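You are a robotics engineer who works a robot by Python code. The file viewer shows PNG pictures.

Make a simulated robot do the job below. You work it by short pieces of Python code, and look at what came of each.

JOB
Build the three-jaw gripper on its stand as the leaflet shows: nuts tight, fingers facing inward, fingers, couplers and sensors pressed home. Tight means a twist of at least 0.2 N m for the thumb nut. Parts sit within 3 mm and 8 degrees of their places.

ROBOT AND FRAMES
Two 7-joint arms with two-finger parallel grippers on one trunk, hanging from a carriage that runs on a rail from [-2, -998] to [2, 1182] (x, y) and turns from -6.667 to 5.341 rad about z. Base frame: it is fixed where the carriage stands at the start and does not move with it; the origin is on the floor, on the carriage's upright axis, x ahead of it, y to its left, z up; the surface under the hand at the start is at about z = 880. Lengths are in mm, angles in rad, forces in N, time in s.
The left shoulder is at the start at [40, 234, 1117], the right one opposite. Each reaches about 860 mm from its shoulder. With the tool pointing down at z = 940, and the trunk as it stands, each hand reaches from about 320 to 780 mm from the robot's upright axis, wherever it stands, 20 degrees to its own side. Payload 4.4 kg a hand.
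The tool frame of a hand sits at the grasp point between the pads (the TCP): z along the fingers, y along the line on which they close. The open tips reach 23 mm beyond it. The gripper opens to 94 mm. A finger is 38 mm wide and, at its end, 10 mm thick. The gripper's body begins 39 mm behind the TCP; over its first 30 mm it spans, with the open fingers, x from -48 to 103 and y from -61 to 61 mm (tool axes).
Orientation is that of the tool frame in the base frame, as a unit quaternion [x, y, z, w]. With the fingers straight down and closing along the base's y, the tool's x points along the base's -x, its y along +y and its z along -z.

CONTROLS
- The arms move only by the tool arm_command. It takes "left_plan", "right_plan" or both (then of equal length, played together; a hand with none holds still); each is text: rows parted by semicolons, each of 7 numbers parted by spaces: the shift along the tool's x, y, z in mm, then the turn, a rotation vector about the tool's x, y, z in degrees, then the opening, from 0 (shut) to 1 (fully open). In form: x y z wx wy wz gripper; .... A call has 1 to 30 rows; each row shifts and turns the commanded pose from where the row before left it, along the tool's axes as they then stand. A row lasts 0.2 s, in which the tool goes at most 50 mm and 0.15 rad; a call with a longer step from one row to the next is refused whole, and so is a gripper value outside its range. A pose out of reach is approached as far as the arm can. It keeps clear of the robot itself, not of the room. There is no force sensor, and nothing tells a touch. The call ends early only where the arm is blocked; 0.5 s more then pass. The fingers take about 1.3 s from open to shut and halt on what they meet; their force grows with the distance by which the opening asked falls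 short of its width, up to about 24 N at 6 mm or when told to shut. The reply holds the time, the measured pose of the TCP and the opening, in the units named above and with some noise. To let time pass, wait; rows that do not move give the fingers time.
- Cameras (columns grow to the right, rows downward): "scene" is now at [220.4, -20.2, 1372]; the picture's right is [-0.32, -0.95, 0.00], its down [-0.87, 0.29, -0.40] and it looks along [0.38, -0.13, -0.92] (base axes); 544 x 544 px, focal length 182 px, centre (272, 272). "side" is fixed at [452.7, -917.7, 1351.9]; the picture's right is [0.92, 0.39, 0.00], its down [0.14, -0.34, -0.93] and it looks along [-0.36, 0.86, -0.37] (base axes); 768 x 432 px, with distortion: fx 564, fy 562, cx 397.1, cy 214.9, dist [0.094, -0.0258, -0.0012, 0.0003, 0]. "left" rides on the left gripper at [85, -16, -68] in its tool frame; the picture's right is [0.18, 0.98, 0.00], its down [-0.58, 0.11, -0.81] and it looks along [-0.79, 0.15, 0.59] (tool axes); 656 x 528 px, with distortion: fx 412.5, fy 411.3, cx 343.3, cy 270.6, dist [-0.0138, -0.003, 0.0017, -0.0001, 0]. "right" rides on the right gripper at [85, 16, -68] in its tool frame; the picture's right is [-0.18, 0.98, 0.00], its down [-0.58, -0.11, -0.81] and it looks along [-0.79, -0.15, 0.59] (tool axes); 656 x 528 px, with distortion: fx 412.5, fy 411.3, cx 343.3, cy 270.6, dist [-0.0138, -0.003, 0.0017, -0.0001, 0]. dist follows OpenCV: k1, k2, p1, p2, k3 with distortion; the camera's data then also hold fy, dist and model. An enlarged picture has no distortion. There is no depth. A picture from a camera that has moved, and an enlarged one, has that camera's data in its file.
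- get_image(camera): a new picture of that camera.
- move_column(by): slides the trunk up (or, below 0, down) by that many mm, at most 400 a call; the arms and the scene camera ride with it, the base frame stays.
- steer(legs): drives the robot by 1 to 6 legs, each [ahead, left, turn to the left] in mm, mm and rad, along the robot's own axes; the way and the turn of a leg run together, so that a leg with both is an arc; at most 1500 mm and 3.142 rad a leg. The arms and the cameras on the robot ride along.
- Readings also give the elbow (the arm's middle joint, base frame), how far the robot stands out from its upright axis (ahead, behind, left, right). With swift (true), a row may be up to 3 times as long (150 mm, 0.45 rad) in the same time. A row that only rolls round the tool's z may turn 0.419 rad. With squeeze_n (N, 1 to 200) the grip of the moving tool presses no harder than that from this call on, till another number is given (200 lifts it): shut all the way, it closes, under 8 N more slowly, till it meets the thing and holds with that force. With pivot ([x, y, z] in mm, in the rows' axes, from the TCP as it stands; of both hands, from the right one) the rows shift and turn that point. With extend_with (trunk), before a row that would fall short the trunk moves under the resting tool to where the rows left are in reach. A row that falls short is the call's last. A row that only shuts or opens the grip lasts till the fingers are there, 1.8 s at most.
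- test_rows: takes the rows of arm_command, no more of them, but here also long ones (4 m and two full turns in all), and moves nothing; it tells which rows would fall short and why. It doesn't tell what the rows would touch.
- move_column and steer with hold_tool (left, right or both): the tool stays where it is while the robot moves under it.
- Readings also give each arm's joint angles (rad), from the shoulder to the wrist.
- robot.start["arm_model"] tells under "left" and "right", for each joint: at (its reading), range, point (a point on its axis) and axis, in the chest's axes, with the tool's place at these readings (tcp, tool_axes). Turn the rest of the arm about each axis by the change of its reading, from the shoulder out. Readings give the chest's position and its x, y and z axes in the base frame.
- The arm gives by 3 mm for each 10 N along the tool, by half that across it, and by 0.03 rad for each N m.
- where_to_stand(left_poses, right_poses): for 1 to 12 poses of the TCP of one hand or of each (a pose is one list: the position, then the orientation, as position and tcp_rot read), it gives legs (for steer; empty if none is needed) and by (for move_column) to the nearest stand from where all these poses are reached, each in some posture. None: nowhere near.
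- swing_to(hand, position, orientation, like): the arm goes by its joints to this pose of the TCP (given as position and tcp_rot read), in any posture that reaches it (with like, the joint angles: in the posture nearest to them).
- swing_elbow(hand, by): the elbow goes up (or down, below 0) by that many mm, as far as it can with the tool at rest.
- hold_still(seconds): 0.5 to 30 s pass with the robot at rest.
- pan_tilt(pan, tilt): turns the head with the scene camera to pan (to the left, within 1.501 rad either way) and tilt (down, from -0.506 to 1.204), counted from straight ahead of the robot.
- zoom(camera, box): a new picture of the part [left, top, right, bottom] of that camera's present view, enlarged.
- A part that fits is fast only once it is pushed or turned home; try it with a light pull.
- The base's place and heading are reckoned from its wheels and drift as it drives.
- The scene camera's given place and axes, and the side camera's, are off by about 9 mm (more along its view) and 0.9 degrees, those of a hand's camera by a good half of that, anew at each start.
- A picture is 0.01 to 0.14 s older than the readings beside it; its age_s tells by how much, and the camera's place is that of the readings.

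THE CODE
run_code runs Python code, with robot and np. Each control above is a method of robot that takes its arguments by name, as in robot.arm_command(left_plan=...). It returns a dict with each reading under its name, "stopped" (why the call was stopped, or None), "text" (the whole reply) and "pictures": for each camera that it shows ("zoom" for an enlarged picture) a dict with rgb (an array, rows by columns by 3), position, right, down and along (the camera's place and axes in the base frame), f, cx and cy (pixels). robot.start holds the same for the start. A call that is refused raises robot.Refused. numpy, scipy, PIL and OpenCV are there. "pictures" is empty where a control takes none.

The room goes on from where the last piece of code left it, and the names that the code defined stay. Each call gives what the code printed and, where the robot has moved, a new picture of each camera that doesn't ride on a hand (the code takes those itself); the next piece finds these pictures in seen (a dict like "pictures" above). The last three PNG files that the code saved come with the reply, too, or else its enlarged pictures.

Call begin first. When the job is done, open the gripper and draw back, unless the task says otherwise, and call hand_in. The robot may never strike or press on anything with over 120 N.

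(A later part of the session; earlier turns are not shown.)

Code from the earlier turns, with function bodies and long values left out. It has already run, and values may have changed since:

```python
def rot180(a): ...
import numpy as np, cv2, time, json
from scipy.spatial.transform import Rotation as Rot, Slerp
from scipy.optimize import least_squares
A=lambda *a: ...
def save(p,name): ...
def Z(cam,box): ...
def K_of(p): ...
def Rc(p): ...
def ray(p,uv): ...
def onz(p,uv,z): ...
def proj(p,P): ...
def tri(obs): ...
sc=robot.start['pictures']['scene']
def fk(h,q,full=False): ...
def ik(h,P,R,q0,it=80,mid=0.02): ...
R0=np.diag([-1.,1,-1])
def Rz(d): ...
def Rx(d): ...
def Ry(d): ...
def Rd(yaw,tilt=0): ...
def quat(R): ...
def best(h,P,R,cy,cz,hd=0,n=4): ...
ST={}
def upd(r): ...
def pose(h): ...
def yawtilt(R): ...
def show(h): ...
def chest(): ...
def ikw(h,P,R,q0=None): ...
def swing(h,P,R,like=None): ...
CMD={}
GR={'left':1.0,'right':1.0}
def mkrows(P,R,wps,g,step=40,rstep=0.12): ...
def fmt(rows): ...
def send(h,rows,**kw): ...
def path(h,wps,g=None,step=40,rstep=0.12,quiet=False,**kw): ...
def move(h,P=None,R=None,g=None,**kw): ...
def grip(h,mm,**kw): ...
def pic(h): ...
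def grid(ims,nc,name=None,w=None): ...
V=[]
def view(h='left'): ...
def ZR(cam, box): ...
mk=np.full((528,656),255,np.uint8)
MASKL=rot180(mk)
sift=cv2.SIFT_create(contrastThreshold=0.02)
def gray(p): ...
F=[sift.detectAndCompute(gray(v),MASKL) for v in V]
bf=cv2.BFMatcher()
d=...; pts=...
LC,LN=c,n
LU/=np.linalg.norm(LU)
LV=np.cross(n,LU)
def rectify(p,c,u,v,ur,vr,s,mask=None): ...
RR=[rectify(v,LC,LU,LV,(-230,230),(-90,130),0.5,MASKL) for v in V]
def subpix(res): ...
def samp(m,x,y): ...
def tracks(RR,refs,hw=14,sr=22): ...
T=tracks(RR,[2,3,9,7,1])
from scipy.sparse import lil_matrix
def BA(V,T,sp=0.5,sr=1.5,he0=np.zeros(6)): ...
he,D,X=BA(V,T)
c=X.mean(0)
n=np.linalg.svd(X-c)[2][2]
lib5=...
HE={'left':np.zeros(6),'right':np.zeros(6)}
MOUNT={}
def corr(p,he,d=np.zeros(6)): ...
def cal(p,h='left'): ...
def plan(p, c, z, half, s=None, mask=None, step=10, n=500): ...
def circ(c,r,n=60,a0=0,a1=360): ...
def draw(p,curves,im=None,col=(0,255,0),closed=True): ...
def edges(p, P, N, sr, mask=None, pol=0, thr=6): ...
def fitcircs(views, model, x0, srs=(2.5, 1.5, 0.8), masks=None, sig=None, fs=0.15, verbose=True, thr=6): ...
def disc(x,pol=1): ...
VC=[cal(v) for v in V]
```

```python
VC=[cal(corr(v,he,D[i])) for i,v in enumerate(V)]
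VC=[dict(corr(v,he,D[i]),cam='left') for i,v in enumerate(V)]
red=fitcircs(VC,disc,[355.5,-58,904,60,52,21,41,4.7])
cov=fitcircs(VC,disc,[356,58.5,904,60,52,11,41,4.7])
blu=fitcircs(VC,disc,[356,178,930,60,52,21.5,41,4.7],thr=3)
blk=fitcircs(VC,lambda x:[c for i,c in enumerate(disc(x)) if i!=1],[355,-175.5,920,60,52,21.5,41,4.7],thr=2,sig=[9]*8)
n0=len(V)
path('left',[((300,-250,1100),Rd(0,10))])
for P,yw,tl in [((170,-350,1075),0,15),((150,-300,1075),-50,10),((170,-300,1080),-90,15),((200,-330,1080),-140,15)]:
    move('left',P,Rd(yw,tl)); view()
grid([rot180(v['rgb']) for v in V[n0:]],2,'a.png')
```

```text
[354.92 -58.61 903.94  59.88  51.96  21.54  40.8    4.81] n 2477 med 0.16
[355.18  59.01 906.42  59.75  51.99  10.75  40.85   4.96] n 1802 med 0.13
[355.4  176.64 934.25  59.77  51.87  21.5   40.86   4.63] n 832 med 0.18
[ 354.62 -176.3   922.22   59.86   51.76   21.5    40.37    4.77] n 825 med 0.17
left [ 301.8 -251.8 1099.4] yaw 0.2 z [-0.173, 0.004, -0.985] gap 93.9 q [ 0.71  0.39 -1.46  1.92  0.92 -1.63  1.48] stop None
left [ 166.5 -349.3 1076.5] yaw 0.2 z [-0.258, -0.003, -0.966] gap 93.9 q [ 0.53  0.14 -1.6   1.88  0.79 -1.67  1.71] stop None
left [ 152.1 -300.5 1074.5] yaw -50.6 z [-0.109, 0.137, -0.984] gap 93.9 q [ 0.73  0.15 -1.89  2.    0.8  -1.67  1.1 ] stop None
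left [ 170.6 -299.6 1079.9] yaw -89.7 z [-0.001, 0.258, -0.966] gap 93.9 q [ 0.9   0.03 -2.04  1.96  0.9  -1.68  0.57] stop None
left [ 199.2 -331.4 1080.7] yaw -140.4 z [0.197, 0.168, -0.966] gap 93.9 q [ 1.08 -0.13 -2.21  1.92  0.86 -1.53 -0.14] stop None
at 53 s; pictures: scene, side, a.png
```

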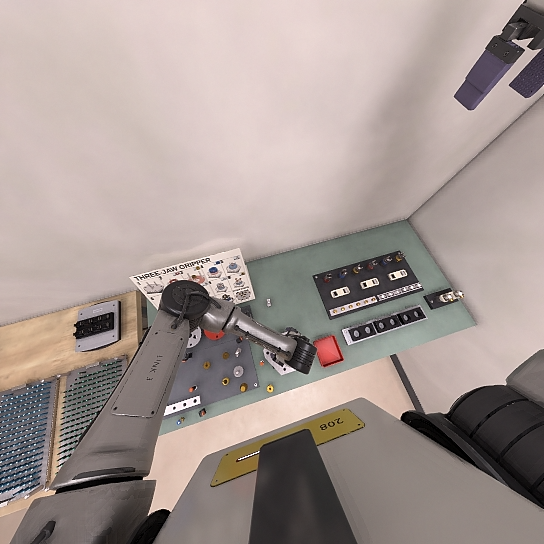

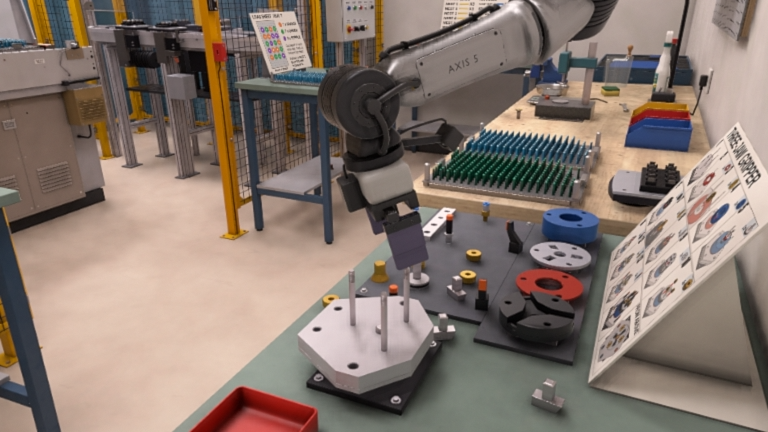

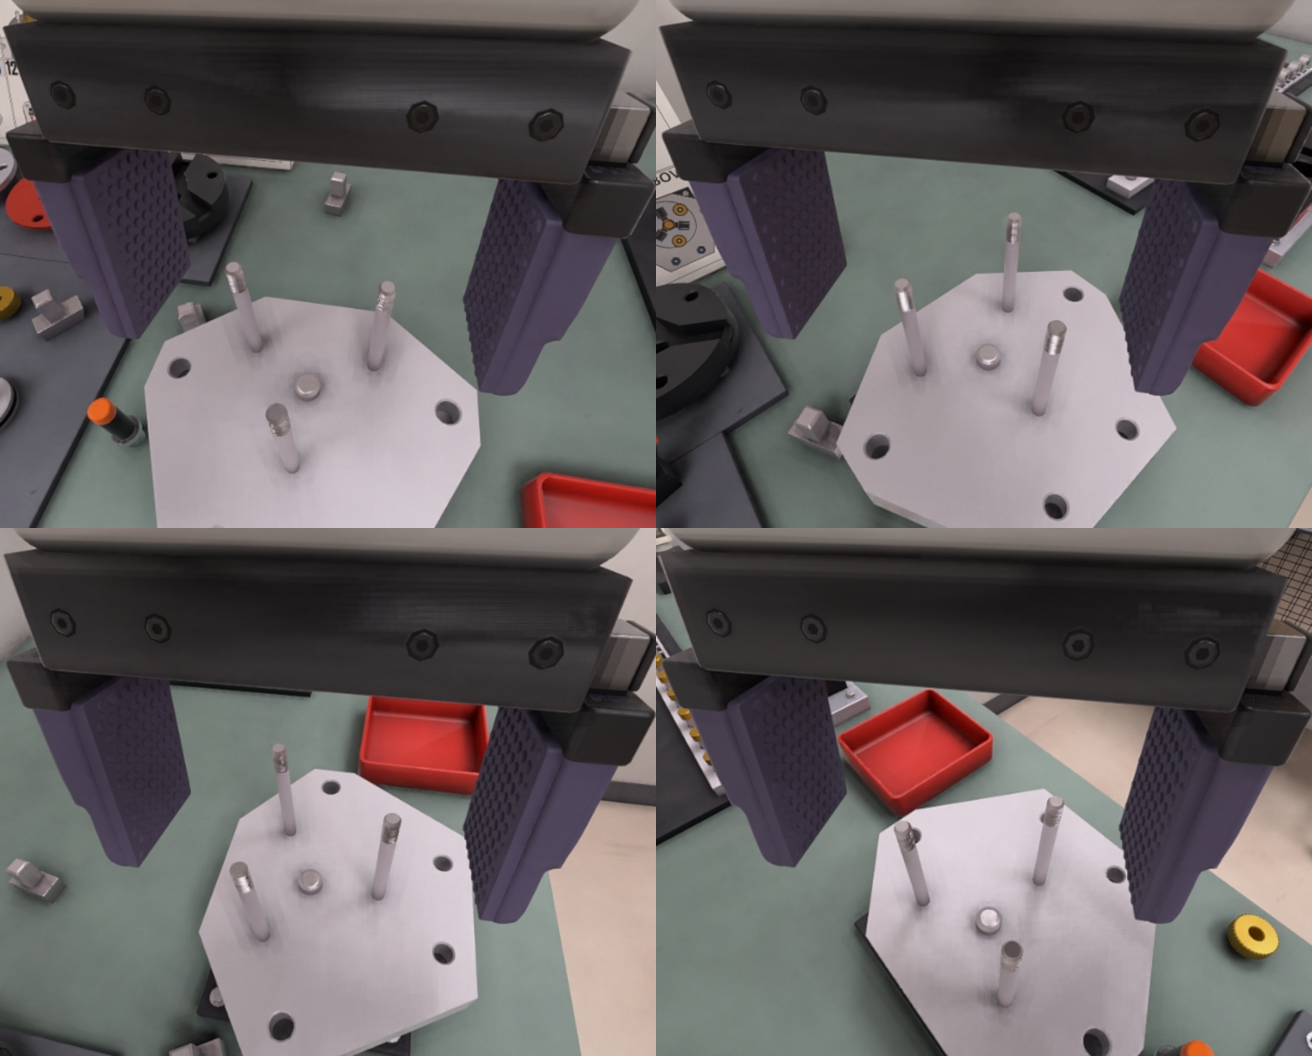

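```python
SV=[cal(v) for v in V[n0:]]
def U(u,v): return (655-(u%656),527-(v%528))
ob={'studL':[(234,268),(903,284),(239,868),(1011,949)],'studR':[(387,287),(1014,217),(279,749),(903,828)],'studF':[(277,412),(1057,327),(393,820),(1055,803)],
'boss':[(308,383),(987,354),(310,879),(989,919)],'hL':[(179,368),(876,446),(281,1026),(1098,1043)],'hR':[(447,412),(1073,294),(331,787),None],'hFR':[None,(1127,429),(442,863),None],'hFL':[None,(1056,506),(443,953),(1116,874)],
'baseL':[(256,347),(919,371),(262,936),(1006,1001)]}
for k,o in ob.items():
    X,e=tri([(SV[i],U(*u)) for i,u in enumerate(o) if u]); print(k,X,A(e))
```

```text
studL [ 204.91 -304.4  1014.4 ] [0.5  0.78 0.2  1.23]
studR [ 204.8  -374.58 1014.41] [0.24 0.72 0.39 0.54]
studF [ 143.62 -339.32 1013.71] [0.32 0.78 0.51 1.06]
boss [ 184.72 -339.2   941.68] [0.31 1.58 0.39 1.05]
hL [ 184.24 -261.12  935.66] [0.66 1.16 0.22 1.23]
hR [ 184.02 -416.63  934.71] [0.32 0.8  0.7 ]
hFR [ 105.83 -365.93  935.67] [0.6 0.6]
hFL [ 105.67 -311.17  935.32] [1.1  0.12 1.21]
baseL [ 205.1  -303.14  935.64] [0.51 1.04 0.3  1.21]
at 53 s; pictures: none, as the robot has not moved
```

```python
Ms=[v['tcp'][1].T@Rc(v) for v in V]; ts=[v['tcp'][1].T@(v['position']-v['tcp'][0]) for v in V]
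MR=Rot.from_matrix(Ms).mean().as_matrix(); mt=np.mean(ts,0); print(MR.round(4).tolist(),mt,np.std(ts,0))
MOUNT['left']=(MR,mt)
print('true cam in tool',mt+MR@he[:3])
n1=len(V)
path('left',[((200,-250,1080),Rd(-70,15))])
for P,yw,tl in [((190,-150,1000),-20,10),((100,-100,1000),0,10),((100,-60,1000),-80,10),((110,100,1010),-70,10),((40,110,1000),0,15),((180,100,1010),0,10)]:
    move('left',P,Rd(yw,tl)); view()
grid([rot180(v['rgb']) for v in V[n1:]],3,'a.png',w=540)
```

```text
[[0.1844, -0.581, -0.7927], [0.9829, 0.109, 0.1487], [-0.0, -0.8065, 0.5912]] [ 85.97 -16.79 -68.74] [0.87 0.82 1.11]
true cam in tool [ 91.05 -17.04 -67.41]
left [ 200.  -249.7 1078.7] yaw -70.2 z [-0.087, 0.238, -0.967] gap 93.9 q [ 0.89  0.23 -1.96  2.02  0.91 -1.64  0.74] stop None
left [ 190.9 -150.3  999.4] yaw -19.8 z [-0.167, 0.065, -0.984] gap 93.9 q [ 0.66  0.6  -1.84  1.99  0.69 -1.34  1.27] stop None
left [ 100.2  -97.4 1000.4] yaw -0.1 z [-0.167, -0.004, -0.986] gap 93.9 q [ 0.45  0.81 -1.84  2.14  0.44 -1.26  1.62] stop None
left [101.2 -61.6 998.5] yaw -80.1 z [-0.03, 0.168, -0.985] gap 93.9 q [ 0.67  0.74 -2.18  2.15  0.31 -1.37  0.51] stop None
left [ 108.5  100.2 1013.9] yaw -70.1 z [-0.059, 0.165, -0.984] gap 93.9 q [ 0.7   1.22 -2.14  2.14  0.29 -1.01  0.35] stop None
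left [ 40.8 111.  998.7] yaw 0.2 z [-0.266, -0.003, -0.964] gap 93.9 q [ 0.44  1.29 -1.95  2.05  0.51 -0.77  1.3 ] stop None
left [ 181.2  100.6 1011.8] yaw -0.1 z [-0.175, 0.0, -0.985] gap 93.9 q [ 0.68  1.23 -1.86  2.    0.79 -0.87  1.1 ] stop None
at 70 s; pictures: scene, side, a.png
```

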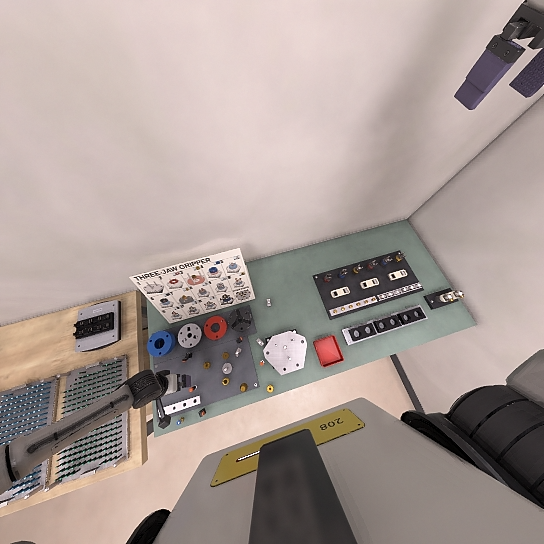

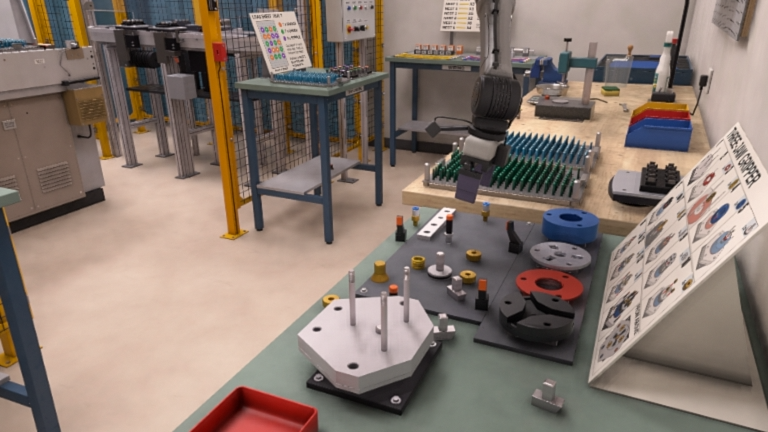

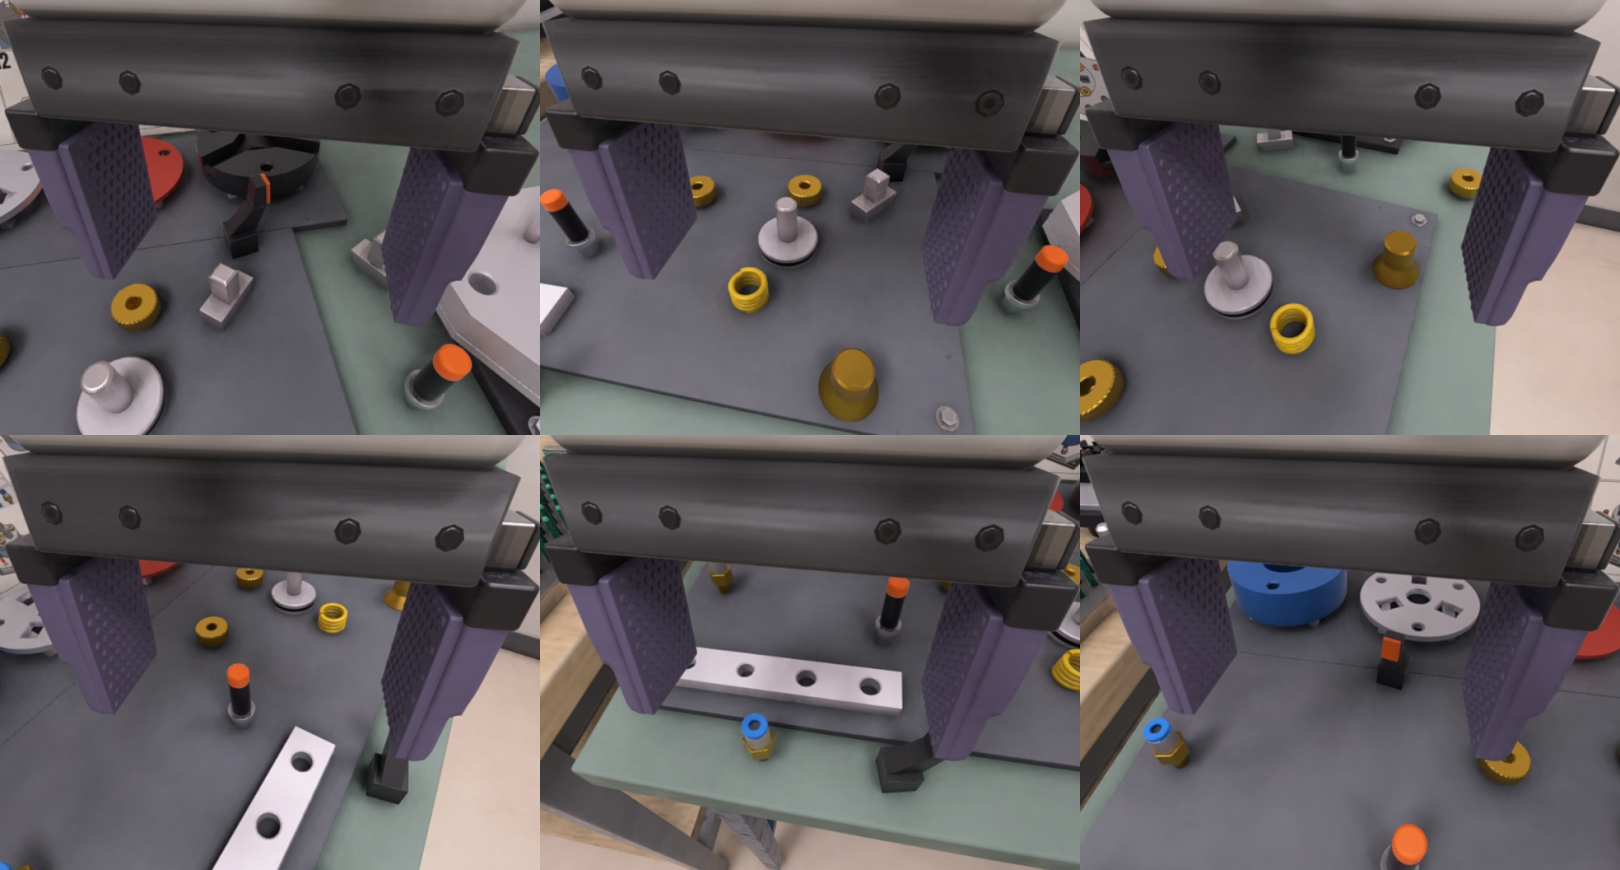

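```python
PV=[cal(v) for v in V[n1:]]
ims=[plan(p,(160,-110),897,90,step=20,n=400) for p in PV[:4]]
ims+=[plan(sc,(160,-110),897,90,step=20,n=400),plan(cal(V[4]),(160,-110),897,90,step=20,n=400),plan(SV[0],(160,-110),897,90,step=20,n=400),plan(seen['scene'],(160,-110),897,90,step=20,n=400)]
grid(ims,4,'a.png')
for v,t in zip(V,[v['tcp'][1].T@(v['position']-v['tcp'][0]) for v in V]): print(t,v['tcp'][0], 1000*Rot.from_matrix((v['tcp'][1]@MR).T@Rc(v)).as_rotvec())
```

```text
[ 85.89 -17.08 -69.11] [ 341.7  -40.3 1100.1] [ 0.66 -0.89 -0.43]
[ 86.22 -17.48 -69.25] [ 339.6 -129.5 1080.3] [-0.44 -1.08 -1.8 ]
[ 86.17 -16.94 -68.03] [ 394.2  -50.  1074.1] [-1.15 -2.54  1.65]
[ 88.58 -17.46 -68.24] [ 381.3 -147.4 1071.4] [ 0.58  1.22 -0.43]
[ 86.11 -16.64 -67.96] [ 370.4 -219.9 1060.1] [ 0.34  0.79 -0.35]
[ 87.01 -17.77 -71.31] [ 359.8   28.  1067.6] [-0.75  2.06  1.2 ]
[ 84.95 -16.13 -68.86] [ 348.5  109.8 1062.5] [ 2.46 -0.13 -0.4 ]
[ 86.72 -16.99 -70.07] [ 400.    38.  1119.3] [-0.34 -1.25 -0.76]
[ 85.91 -17.5  -67.65] [ 389.6  -87.7 1109. ] [-2.09 -2.01 -1.47]
[ 85.   -16.55 -70.06] [ 330.9  -60.9 1029.7] [ 0.33 -0.19  1.9 ]
[ 85.92 -17.92 -68.86] [ 331.2   40.1 1041.7] [-0.17  1.83  0.36]
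[ 85.66 -17.19 -69.48] [ 331.1  -58.3 1038.4] [-0.11  0.12  0.64]
[ 86.12 -16.57 -68.92] [ 328.7 -169.8 1040.7] [-0.    0.65 -0.89]
[ 85.36 -17.06 -68.33] [ 166.7 -349.1 1076.6] [2.04 1.06 1.38]
[ 85.46 -15.28 -67.44] [ 151.6 -300.6 1074.5] [-1.69  1.72  1.77]
[ 84.84 -16.05 -68.5 ] [ 170.4 -299.3 1080.2] [ 1.71 -1.01 -3.  ]
[ 85.51 -14.79 -66.4 ] [ 199.2 -331.4 1080.9] [-1.39 -0.34  0.64]
[ 85.48 -16.53 -68.91] [ 191.1 -150.4  999.6] [-0.34 -3.61  1.59]
[ 85.5  -15.77 -69.18] [ 100.   -97.6 1000.6] [ 1.46  0.71 -0.84]
[ 84.57 -17.5  -70.04] [100.9 -61.4 998.5] [ 0.3  -1.26 -1.21]
[ 85.45 -15.69 -68.46] [ 108.2   99.8 1013.9] [ 3.11 -0.91 -1.67]
[ 85.8  -18.21 -67.6 ] [ 40.7 111.  998.8] [ 0.08  0.26 -0.84]
[ 86.35 -17.66 -65.62] [ 180.9  100.6 1011.8] [ 1.85 -1.29 -0.88]
at 70 s; pictures: a.png
```

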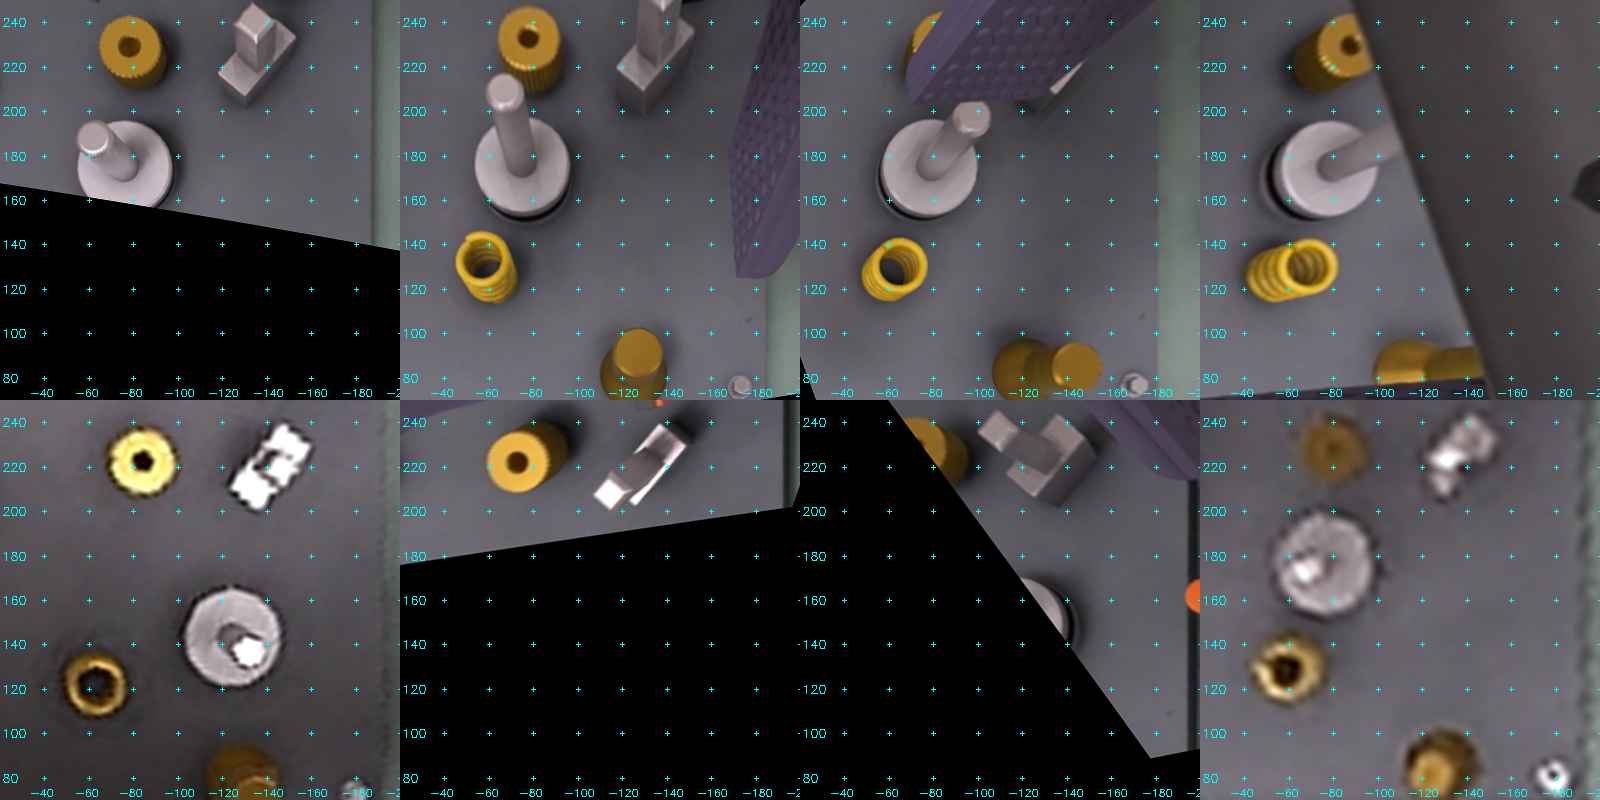

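```python
Ms=[v['tcp'][1].T@Rc(v) for v in V]; ts=[v['tcp'][1].T@(v['position']-v['tcp'][0]) for v in V]
MR=Rot.from_matrix(Ms).mean().as_matrix(); mt=np.mean(ts,0); print(mt); MOUNT['left']=(MR,mt)
lib6 = r'''
LAST={}
def rpose(h): return A(ST[h+'_position']),Rot.from_quat(ST[h+'_tcp_rot']).as_matrix()
def tool_of(p,h):
    p=p.get('raw',p); MR,mt=MOUNT[h]; R=Rot.from_matrix(Rc(p)@MR.T).as_matrix(); return p['position']-R@mt,R
def pose(h):
    if h not in MOUNT: return rpose(h)
    if h not in LAST or LAST[h][0]!=ST['time']: LAST[h]=(ST['time'],pic(h))
    return tool_of(LAST[h][1],h)
'''
open('/workdir/lib6.py','w').write(lib6); exec(lib6)
t0=time.time()
for P in [(200,50,1020),(200,40,1020),(200,39,1020),(200,38,1020),(200,38,1020),(200,38,1020),(202,38,1020),(200,38,1015),(200,38,1010)]:
    move('left',P,Rd(0)); a=pose('left')[0]; rd=rpose('left')[0]; upd(robot.hold_still(seconds=0.5)); print('    later',pose('left')[0]-a,'read',rd-a, ST['chest position'])
print(time.time()-t0)
```

```text
[ 85.85 -16.81 -68.62]
left [ 200.08   52.22 1019.55] yaw 0.2 z [0.007, 0.003, -1.0] gap 93.9 q [ 0.64  1.17 -1.84  2.1   0.49 -0.94  1.38] stop None
    later [ 0.6  -1.05 -1.17] read [ 0.52 -1.02 -0.15] [-0.4, -280.0, 1538.9]
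left [ 200.02   40.5  1021.76] yaw 0.2 z [-0.002, 0.005, -1.0] gap 93.9 q [ 0.64  1.15 -1.83  2.12  0.5  -0.98  1.39] stop None
    later [-0.    0.01 -0.02] read [ 0.78  0.3  -0.66] [-0.4, -280.0, 1538.9]
left [ 199.37   38.94 1018.27] yaw -0.4 z [-0.003, -0.004, -1.0] gap 93.9 q [ 0.64  1.15 -1.83  2.11  0.5  -0.96  1.37] stop None
    later [-0.24 -0.24 -0.04] read [1.73 0.76 1.23] [-0.4, -280.0, 1538.9]
left [ 200.34   37.9  1019.89] yaw 0.2 z [0.008, 0.002, -1.0] gap 93.9 q [ 0.64  1.15 -1.83  2.12  0.48 -0.98  1.4 ] stop None
    later [ 0.   -0.17 -0.01] read [ 0.46 -0.3   1.01] [-0.4, -280.0, 1538.9]
left [ 201.16   37.32 1021.49] yaw 0.2 z [-0.001, 0.003, -1.0] gap 93.9 q [ 0.64  1.14 -1.83  2.12  0.5  -0.98  1.39] stop None
    later [-0.2  -0.01  0.1 ] read [-0.26  0.18 -0.59] [-0.4, -280.0, 1538.9]
left [ 199.01   38.11 1019.91] yaw -0.3 z [-0.002, -0.006, -1.0] gap 93.9 q [ 0.64  1.15 -1.83  2.11  0.5  -0.96  1.38] stop None
    later [-0.02 -0.03  0.09] read [ 1.09 -0.21 -0.81] [-0.4, -280.0, 1538.9]
left [ 201.92   38.65 1018.27] yaw 0.3 z [-0.001, 0.003, -1.0] gap 93.9 q [ 0.64  1.14 -1.82  2.11  0.5  -0.98  1.39] stop None
    later [0.54 0.14 0.04] read [ 0.78 -0.65  1.03] [-0.4, -280.0, 1538.9]
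left [ 200.56   37.06 1015.81] yaw 0.2 z [-0.0, 0.004, -1.0] gap 93.9 q [ 0.63  1.14 -1.83  2.1   0.49 -0.98  1.39] stop None
    later [0.12 0.17 0.02] read [-0.86  0.34  1.19] [-0.4, -280.0, 1538.9]
left [ 199.44   37.43 1011.48] yaw -0.4 z [-0.005, -0.005, -1.0] gap 93.9 q [ 0.63  1.13 -1.83  2.09  0.49 -0.95  1.38] stop None
    later [ 0.22 -0.06  0.14] read [-0.64 -0.43 -0.58] [-0.4, -280.0, 1538.9]
46.95580792427063
at 79 s; pictures: scene, side
```

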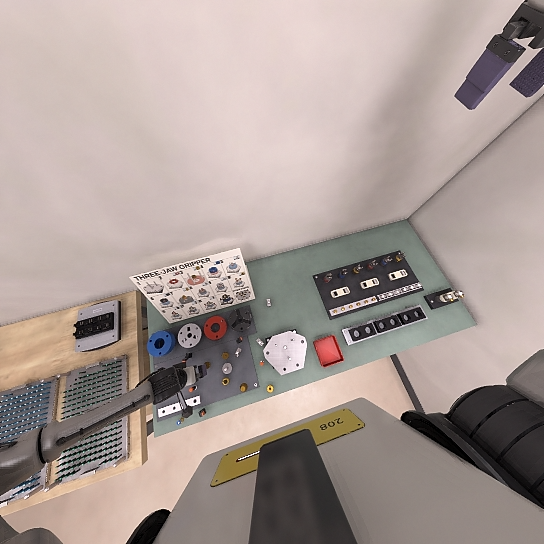

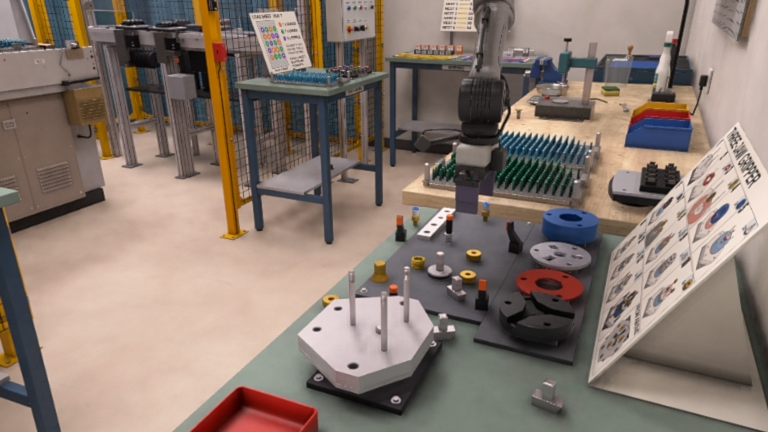

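```python
path('left',[((200,38,1060),None),((360,-60,1050),Rd(0,0))])
TV=[];cm=[];rd=[]; Pc=A(0,0,0)
for d in [(0,0,0),(0,1,0),(0,1,0),(0,1,0),(0,-1,0),(0,-1,0),(0,0,-1),(0,0,-1),(1,0,0),(1,0,0),(0,0,-20),(0,0,20),(0,20,0),(0,-20,0),(0,0,0)]:
    send('left',[list(R0.T@A(d))+[0,0,0,1]]); Pc=Pc+d; upd(robot.hold_still(seconds=0.5)); TV.append(pic('left')); cm.append(Pc); rd.append(rpose('left'))
VV=V[:13]+TV
RR=[rectify(cal(v),LC,LU,LV,(-230,230),(-90,130),0.5,MASKL) for v in VV]
T=tracks(RR,[13,2,3,9,7,1]); print(len(T))
he2,D2,X2=BA(VV,T,sp=1.0,sr=3,he0=he)
def truetool(v,he_,d): 
    q=corr(v,np.zeros(6),d); return tool_of(dict(position=q['position']+ (np.eye(3)-Rot.from_rotvec(d[3:]/1000).as_matrix())@Rc(v)@he_[:3],right=q['right'],down=q['down'],along=q['along']),'left')
tt=[truetool(v,he2,D2[13+i]) for i,v in enumerate(TV)]
for i in range(len(TV)):
    print(cm[i],'true-cmd',tt[i][0]-tt[0][0]-cm[i],'rot',1000*Rot.from_matrix(tt[i][1]@tt[0][1].T).as_rotvec(),'cam-true',tool_of(TV[i],'left')[0]-tt[i][0],-D2[13+i,3:],'read-true',rd[i][0]-tt[i][0])
```

```text
left [ 358.4   -59.45 1050.42] yaw 0.3 z [-0.001, 0.001, -1.0] gap 93.9 q [ 0.87  0.82 -1.7   1.91  0.86 -1.17  1.26] stop None
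104
px med 0.03231051005261065 he [ 0.02 -3.99 -2.86 -9.35 -5.22 -4.24] sd [0.99 1.16 1.37 1.97 2.41 2.29]
[0. 0. 0.] true-cmd [0. 0. 0.] rot [0. 0. 0.] cam-true [ 0.19 -0.45  0.78] [-0.86  0.43 -0.18] read-true [ 0.07 -0.01  0.43]
[0. 1. 0.] true-cmd [ 0.52  0.88 -0.06] rot [ 0.35 -0.33  0.35] cam-true [ 0.56 -0.82 -0.92] [ 1.5   0.79 -0.33] read-true [ 0.24 -0.89  0.28]
[0. 2. 0.] true-cmd [ 0.8   0.85 -1.08] rot [ 0.2  -0.48  0.25] cam-true [-0.86 -0.92 -0.66] [-0.11  1.38  0.82] read-true [-0.03  0.54 -0.09]
[0. 3. 0.] true-cmd [ 0.18  1.07 -1.05] rot [0.23 0.19 0.11] cam-true [ 0.14  0.52 -0.22] [ 0.43 -0.06 -0.95] read-true [ 0.19  0.81 -0.32]
[0. 2. 0.] true-cmd [ 0.17  2.1  -1.04] rot [ 0.18 -0.    0.17] cam-true [ 0.25  0.41 -0.22] [ 0.51  0.12 -0.97] read-true [ 0.29  0.79 -0.33]
[0. 1. 0.] true-cmd [-0.06  2.07 -1.04] rot [0.13 0.38 0.2 ] cam-true [0.74 0.48 0.11] [ 1.76 -1.58  0.99] read-true [-1.17 -0.98  0.87]
[ 0.  1. -1.] true-cmd [ 0.54  0.87 -1.1 ] rot [0.08 0.08 0.16] cam-true [-0.04  0.36  0.24] [-0.18 -0.24  1.18] read-true [-0.17  0.11  0.02]
[ 0.  1. -2.] true-cmd [ 0.66  0.87 -1.05] rot [0.09 0.93 0.1 ] cam-true [ 0.02  0.45 -0.37] [0.78 0.93 0.29] read-true [0.91 0.12 0.27]
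[ 1.  1. -2.] true-cmd [ 0.51  0.56 -1.09] rot [0.09 0.2  0.06] cam-true [-1.44  0.84  0.68] [-0.47  0.14  1.15] read-true [ 0.36 -0.67  0.42]
[ 2.  1. -2.] true-cmd [ 0.74  1.21 -1.12] rot [ 0.27 -0.13  0.16] cam-true [-0.6   0.03 -0.56] [-1.    1.26 -0.53] read-true [ 0.03  0.58 -1.05]
[  2.   1. -22.] true-cmd [ 1.59  0.63 -0.86] rot [-0.09  0.22  0.  ] cam-true [0.07 1.1  0.75] [-0.35 -1.    0.38] read-true [-0.12 -0.04 -1.21]
[ 2.  1. -2.] true-cmd [0.48 0.05 0.07] rot [0.3  0.41 0.42] cam-true [ 0.19 -0.12 -0.  ] [-0.53  0.29 -0.21] read-true [ 1.09 -0.36  0.16]
[ 2. 21. -2.] true-cmd [-1.33 -0.15 -0.96] rot [0.12 0.37 0.14] cam-true [-0.25  0.17  0.39] [ 1.23 -0.11 -1.25] read-true [ 0.1   0.44 -0.21]
[ 2.  1. -2.] true-cmd [ 0.19  0.05 -0.88] rot [ 0.43 -0.17  0.42] cam-true [ 0.17  0.52 -0.39] [ 0.31 -0.83  0.67] read-true [0.37 1.14 0.01]
[ 2.  1. -2.] true-cmd [ 0.1   0.07 -0.94] rot [ 0.28 -0.44  0.32] cam-true [ 0.26  0.6  -0.34] [ 0.5  -0.48  0.79] read-true [0.47 1.22 0.07]
at 96 s; pictures: scene, side
```

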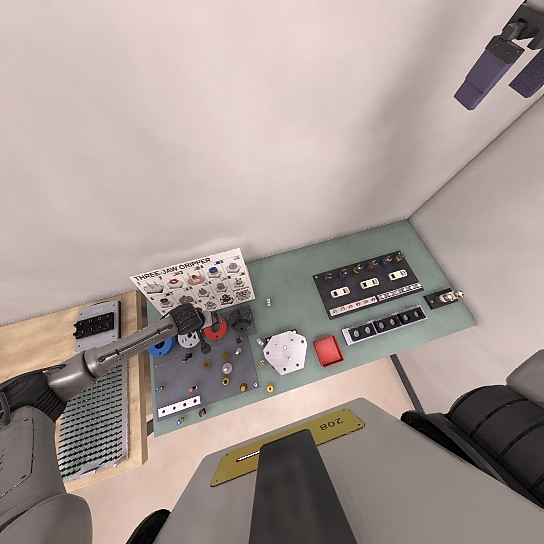

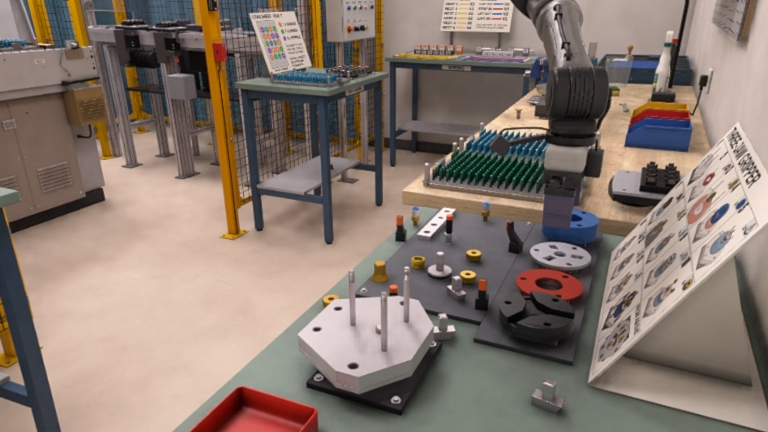

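```python
lib7 = r'''
ERR={'left':[],'right':[]}
def meas(h):
    # fused reading of the tool pose
    P1,R1=rpose(h)
    if h in LAST and LAST[h][0]==ST['time'] and h in MOUNT:
        P2,R2=tool_of(LAST[h][1],h); return (P1+P2)/2,Rot.from_matrix([R1,R2,R2]).mean().as_matrix()
    return P1,R1
def sync(h): CMD[h]=meas(h); ERR[h]=[]
def recentre(h,n=12):
    E=np.array(ERR[h][-n:]).mean(0); P,R=CMD[h]; CMD[h]=(P+E[:3],Rot.from_rotvec(E[3:]/1000).as_matrix()@R); print('recentred by',E,len(ERR[h])); ERR[h]=[]
def dev(h):
    P,R=meas(h); return np.r_[P-CMD[h][0],1000*Rot.from_matrix(R@CMD[h][1].T).as_rotvec()]
def pose(h): return CMD[h] if h in CMD else rpose(h)
def show(h,q=False):
    P,R=pose(h); y,z=yawtilt(R)
    print(h[0],P,'yaw %.1f'%y,'dev',dev(h).round(1) if h in CMD else '','gap',ST[h+'_finger_gap'],A(ST[h+'_joint angles']) if q else '',ST.get('stopped') or '')
def path(h,wps,g=None,step=40,rstep=0.12,quiet=False,free=True,**kw):
    if g is not None: GR[h]=g
    if h not in CMD: sync(h)
    P,R=CMD[h]; r=send(h,mkrows(P,R,wps,GR[h],step,rstep),**kw)
    if r.get('bad'): sync(h); show(h,True); raise RuntimeError('move fell short')
    for w in wps:
        if w[0] is not None: P=A(w[0])
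        if w[1] is not None: R=w[1]
    CMD[h]=(P,R)
    if free: ERR[h].append(dev(h))
    if not quiet: show(h)
    return r
def rel(h,d,**kw): return move(h,pose(h)[0]+A(d),**kw)
def wait(s=0.5): return upd(robot.hold_still(seconds=s))
def atpose(p,h,P,R):
    MR,mt=MOUNT[h]; q=dict(p.get('raw',p)); C=R@MR; q.update(position=P+R@mt,right=C[:,0],down=C[:,1],along=C[:,2]); q=corr(q,HE[h]); q['cam']=h; q['tool']=(P,R); q['raw']=p.get('raw',p); return q
def look(h='left',settle=True,usecmd=True):
    if settle: wait(0.5)
    p=pic(h); LAST[h]=(ST['time'],p); P,R=meas(h)
    if usecmd and h in CMD and np.linalg.norm(P-CMD[h][0])<2.5: P=0.75*P+0.25*CMD[h][0]
    return atpose(p,h,P,R)
def intool(p): return atpose(p,p['cam'],np.zeros(3),np.eye(3))
def zoomat(p,P,half):
    # enlarged picture round a point; half in mm; p is the present calibrated view
    uv=proj(p,P); d=(A(P)-p['position'])@p['along']; H,W=p['rgb'].shape[:2]
    hh=min(H/2,max(half*p['f']/d,H/12)); hw=hh*W/H
    u=np.clip(uv[0],hw,W-hw); v=np.clip(uv[1],hh,H-hh)
    z=Z(p['cam'],[u-hw,v-hh,u+hw,v+hh]); q=dict(z); q.update({k:p[k] for k in('position','right','down','along','cam')}); q['raw']=z
    if 'tool' in p: q['tool']=p['tool']
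    return q
def fingers(P,R,gap):
    cs=[]
    for s in(-1,1):
        y=s*gap/2; cs.append(np.array([(19,y,-20),(19,y,23),(-19,y,23),(-19,y,-20)])@R.T+P); cs.append(np.array([(19,y,23),(19,y+s*10,23),(-19,y+s*10,23),(-19,y,23)])@R.T+P)
    return cs
'''
open('/workdir/lib7.py','w').write(lib7); exec(lib7)
P0=np.mean([(tool_of(TV[i],'left')[0]+rd[i][0])/2-cm[i] for i in range(len(TV))],0)
CMD['left']=(P0+cm[-1],Rot.from_matrix([tool_of(v,'left')[1] for v in TV]).mean().as_matrix()); show('left')
ims=[];FV=[]
for g in (94,40,8):
    grip('left',g); p=look(); t=intool(p); t['gap']=ST['left_finger_gap']; FV.append(t); ims.append(rot180(draw(t,fingers(np.zeros(3),np.eye(3),ST['left_finger_gap'])))[120:450])
z=zoomat(t,(0,0,12),25); FV.append(z); ims.append(rot180(draw(z,fingers(np.zeros(3),np.eye(3),ST['left_finger_gap']))))
grid(ims,2,'a.png')
```

```text
l [ 361.04  -58.55 1048.91] yaw 0.2 dev [ 0.2  0.3 -0.  -2.6  1.6 -1.9] gap 93.9  
gap 93.9
gap 39.5
gap 7.3
at 100 s; pictures: scene, side, a.png
```

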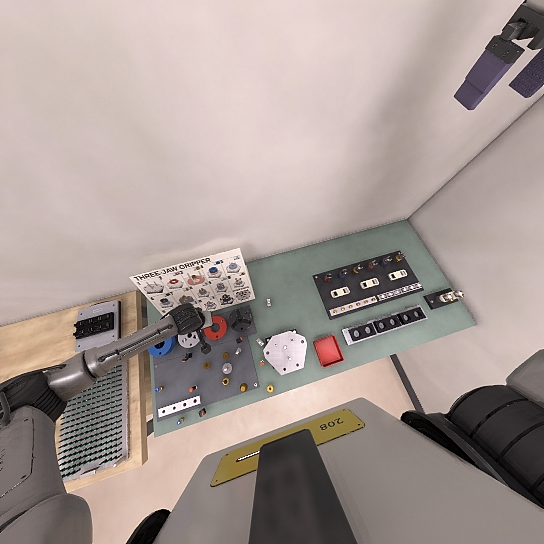

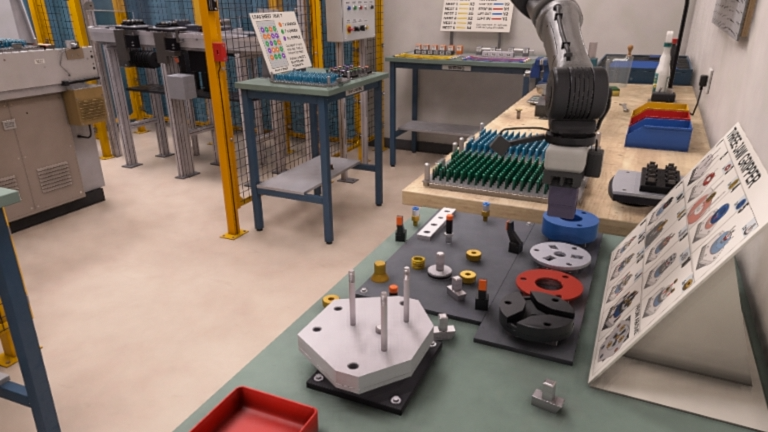

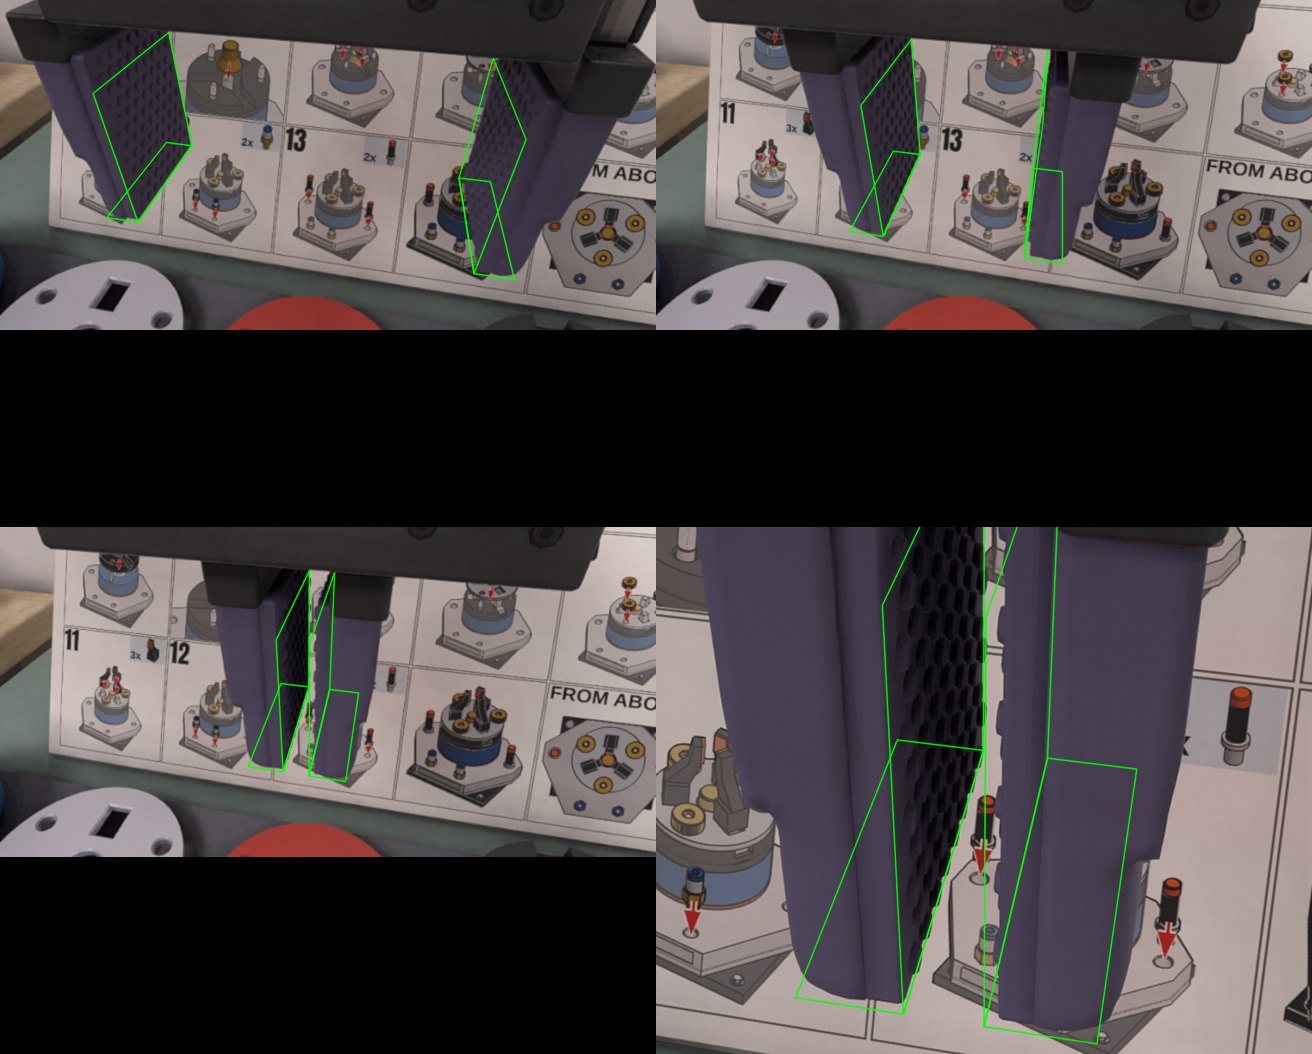

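```python
def fmask(gap,shape=(528,656),p=None):
    # mask (255 = free) of the gripper in a view p given in the tool frame
    m=np.full(p['rgb'].shape[:2],255,np.uint8)
    def hull(pts):
        uv=proj(p,np.array(pts,float)); cv2.fillConvexPoly(m,cv2.convexHull(np.clip(uv,-9000,9000).astype(np.int32)),0)
    for s in(-1,1):
        y=s*(gap/2-0.7)
        hull([(x,y+s*t,z) for x in(-20,20) for t,z in((0,24),(12,24),(14,6),(0,-25),(14,-25))])
        hull([(x,y+s*t,z) for x in(-20,20) for t,z in((0,6),(16,6),(0,-40),(24,-40),(24,-25))])
    hull([(x,y,z) for x in(-30,21) for y in(-62,62) for z in(-37,-62)])
    return m
def gmask(p): return fmask(ST[p['cam']+'_finger_gap'],p=totool(p))
def totool(p):
    P,R=p['tool']; q=dict(p); q.update(position=R.T@(p['position']-P),right=R.T@p['right'],down=R.T@p['down'],along=R.T@p['along']); return q
def dcurves(cs): return [circ(c[:3],c[3]) for c in cs]
Rg=Rd(-90)
path('left',[((386,-58.6,1000),Rg)],g=52/94)
path('left',[((386,-58.6,960),Rg)]); p=look(); m=gmask(p)
x=fitcircs([p],disc,red,masks=[m],sig=[9,9,0.01,9,.01,.01,.01,.3]); print(red)
im=draw(p,dcurves(disc(x))); im[m==0]//=2
save(rot180(im),'a.png')
```

```text
l [ 386.   -58.6 1000. ] yaw -90.0 dev [ 2.2  0.6 -0.2 -2.8 -2.8 -1.4] gap 51.4  
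l [386.  -58.6 960. ] yaw -90.0 dev [ 2.4  1.7  0.7 -1.4 -1.4 -0. ] gap 51.4  
[353.83 -58.6  903.94  59.72  51.96  21.36  40.54   4.62] n 233 med 0.11
[354.92 -58.61 903.94  59.88  51.96  21.54  40.8    4.81]
at 105 s; pictures: scene, side, a.png
```

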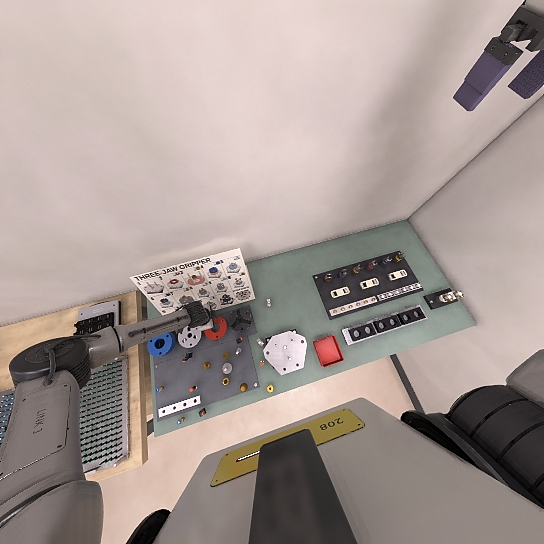

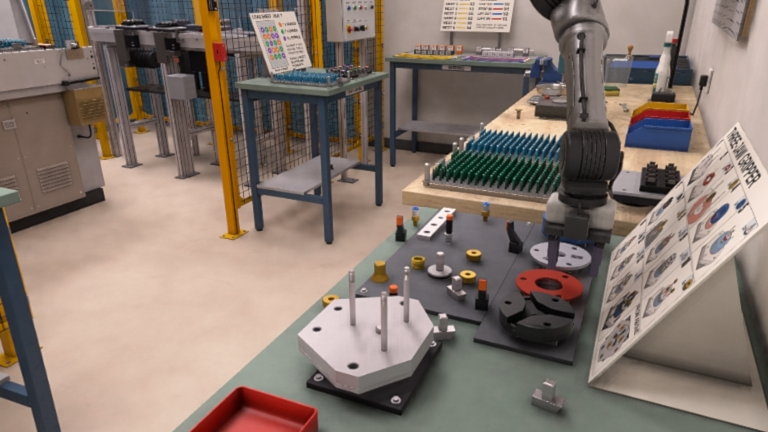

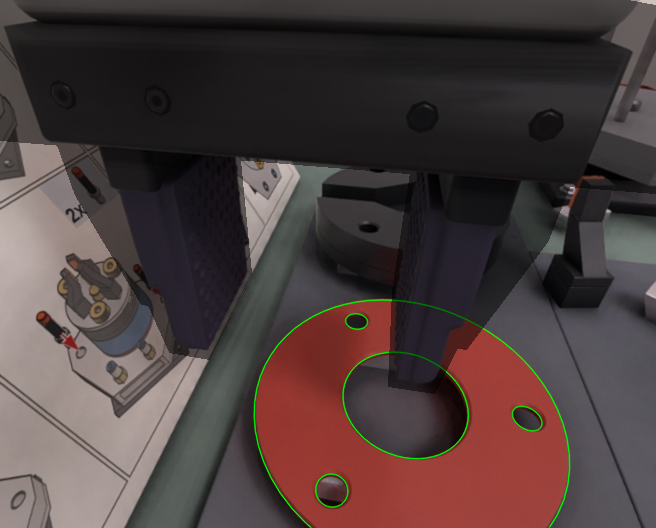

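```python
def T_(p,X): P,R=p['tool']; return R.T@(A(X)-P)
print(T_(p,x[:3]),p['tool'][0])
off=p['tool'][0]-CMD['left'][0]; print(off)
tgt=A(x[0]+31,x[1],903.9-6+23)-off
move('left',tgt+A(0,0,10),step=20); p=look(); x=fitcircs([p],disc,x,masks=[gmask(p)],sig=[9,9,0.01,9,.01,.01,.01,.3]); print(T_(p,x[:3]))
move('left',tgt,step=10); p=look(); x=fitcircs([p],disc,x,masks=[gmask(p)],sig=[9,9,3,9,.001,.001,.001,.3]); print(T_(p,x[:3]))
s=Z('side',[490,225,640,310])
grid([rot180(p['rgb']),s],2,'a.png',w=600)
```

```text
[ -0.8  -33.74  56.3 ] [387.5  -57.73 960.28]
[1.5  0.87 0.28]
l [383.33 -59.48 930.62] yaw -90.0 dev [ 2.2  2.2 -1.8 -1.4 -1.4 -0. ] gap 51.4  
[354.78 -57.14 903.94  59.86  51.96  21.36  40.54   4.65] n 219 med 0.16
[  1.26 -30.99  25.28]
l [383.33 -59.48 920.62] yaw -90.0 dev [ 3.   2.  -0.1 -1.4 -1.4 -1.4] gap 51.4  
[354.99 -57.53 903.96  59.78  51.96  21.36  40.54   4.57] n 215 med 0.15
[  0.68 -30.97  16.16]
at 107 s; pictures: scene, side, a.png
```

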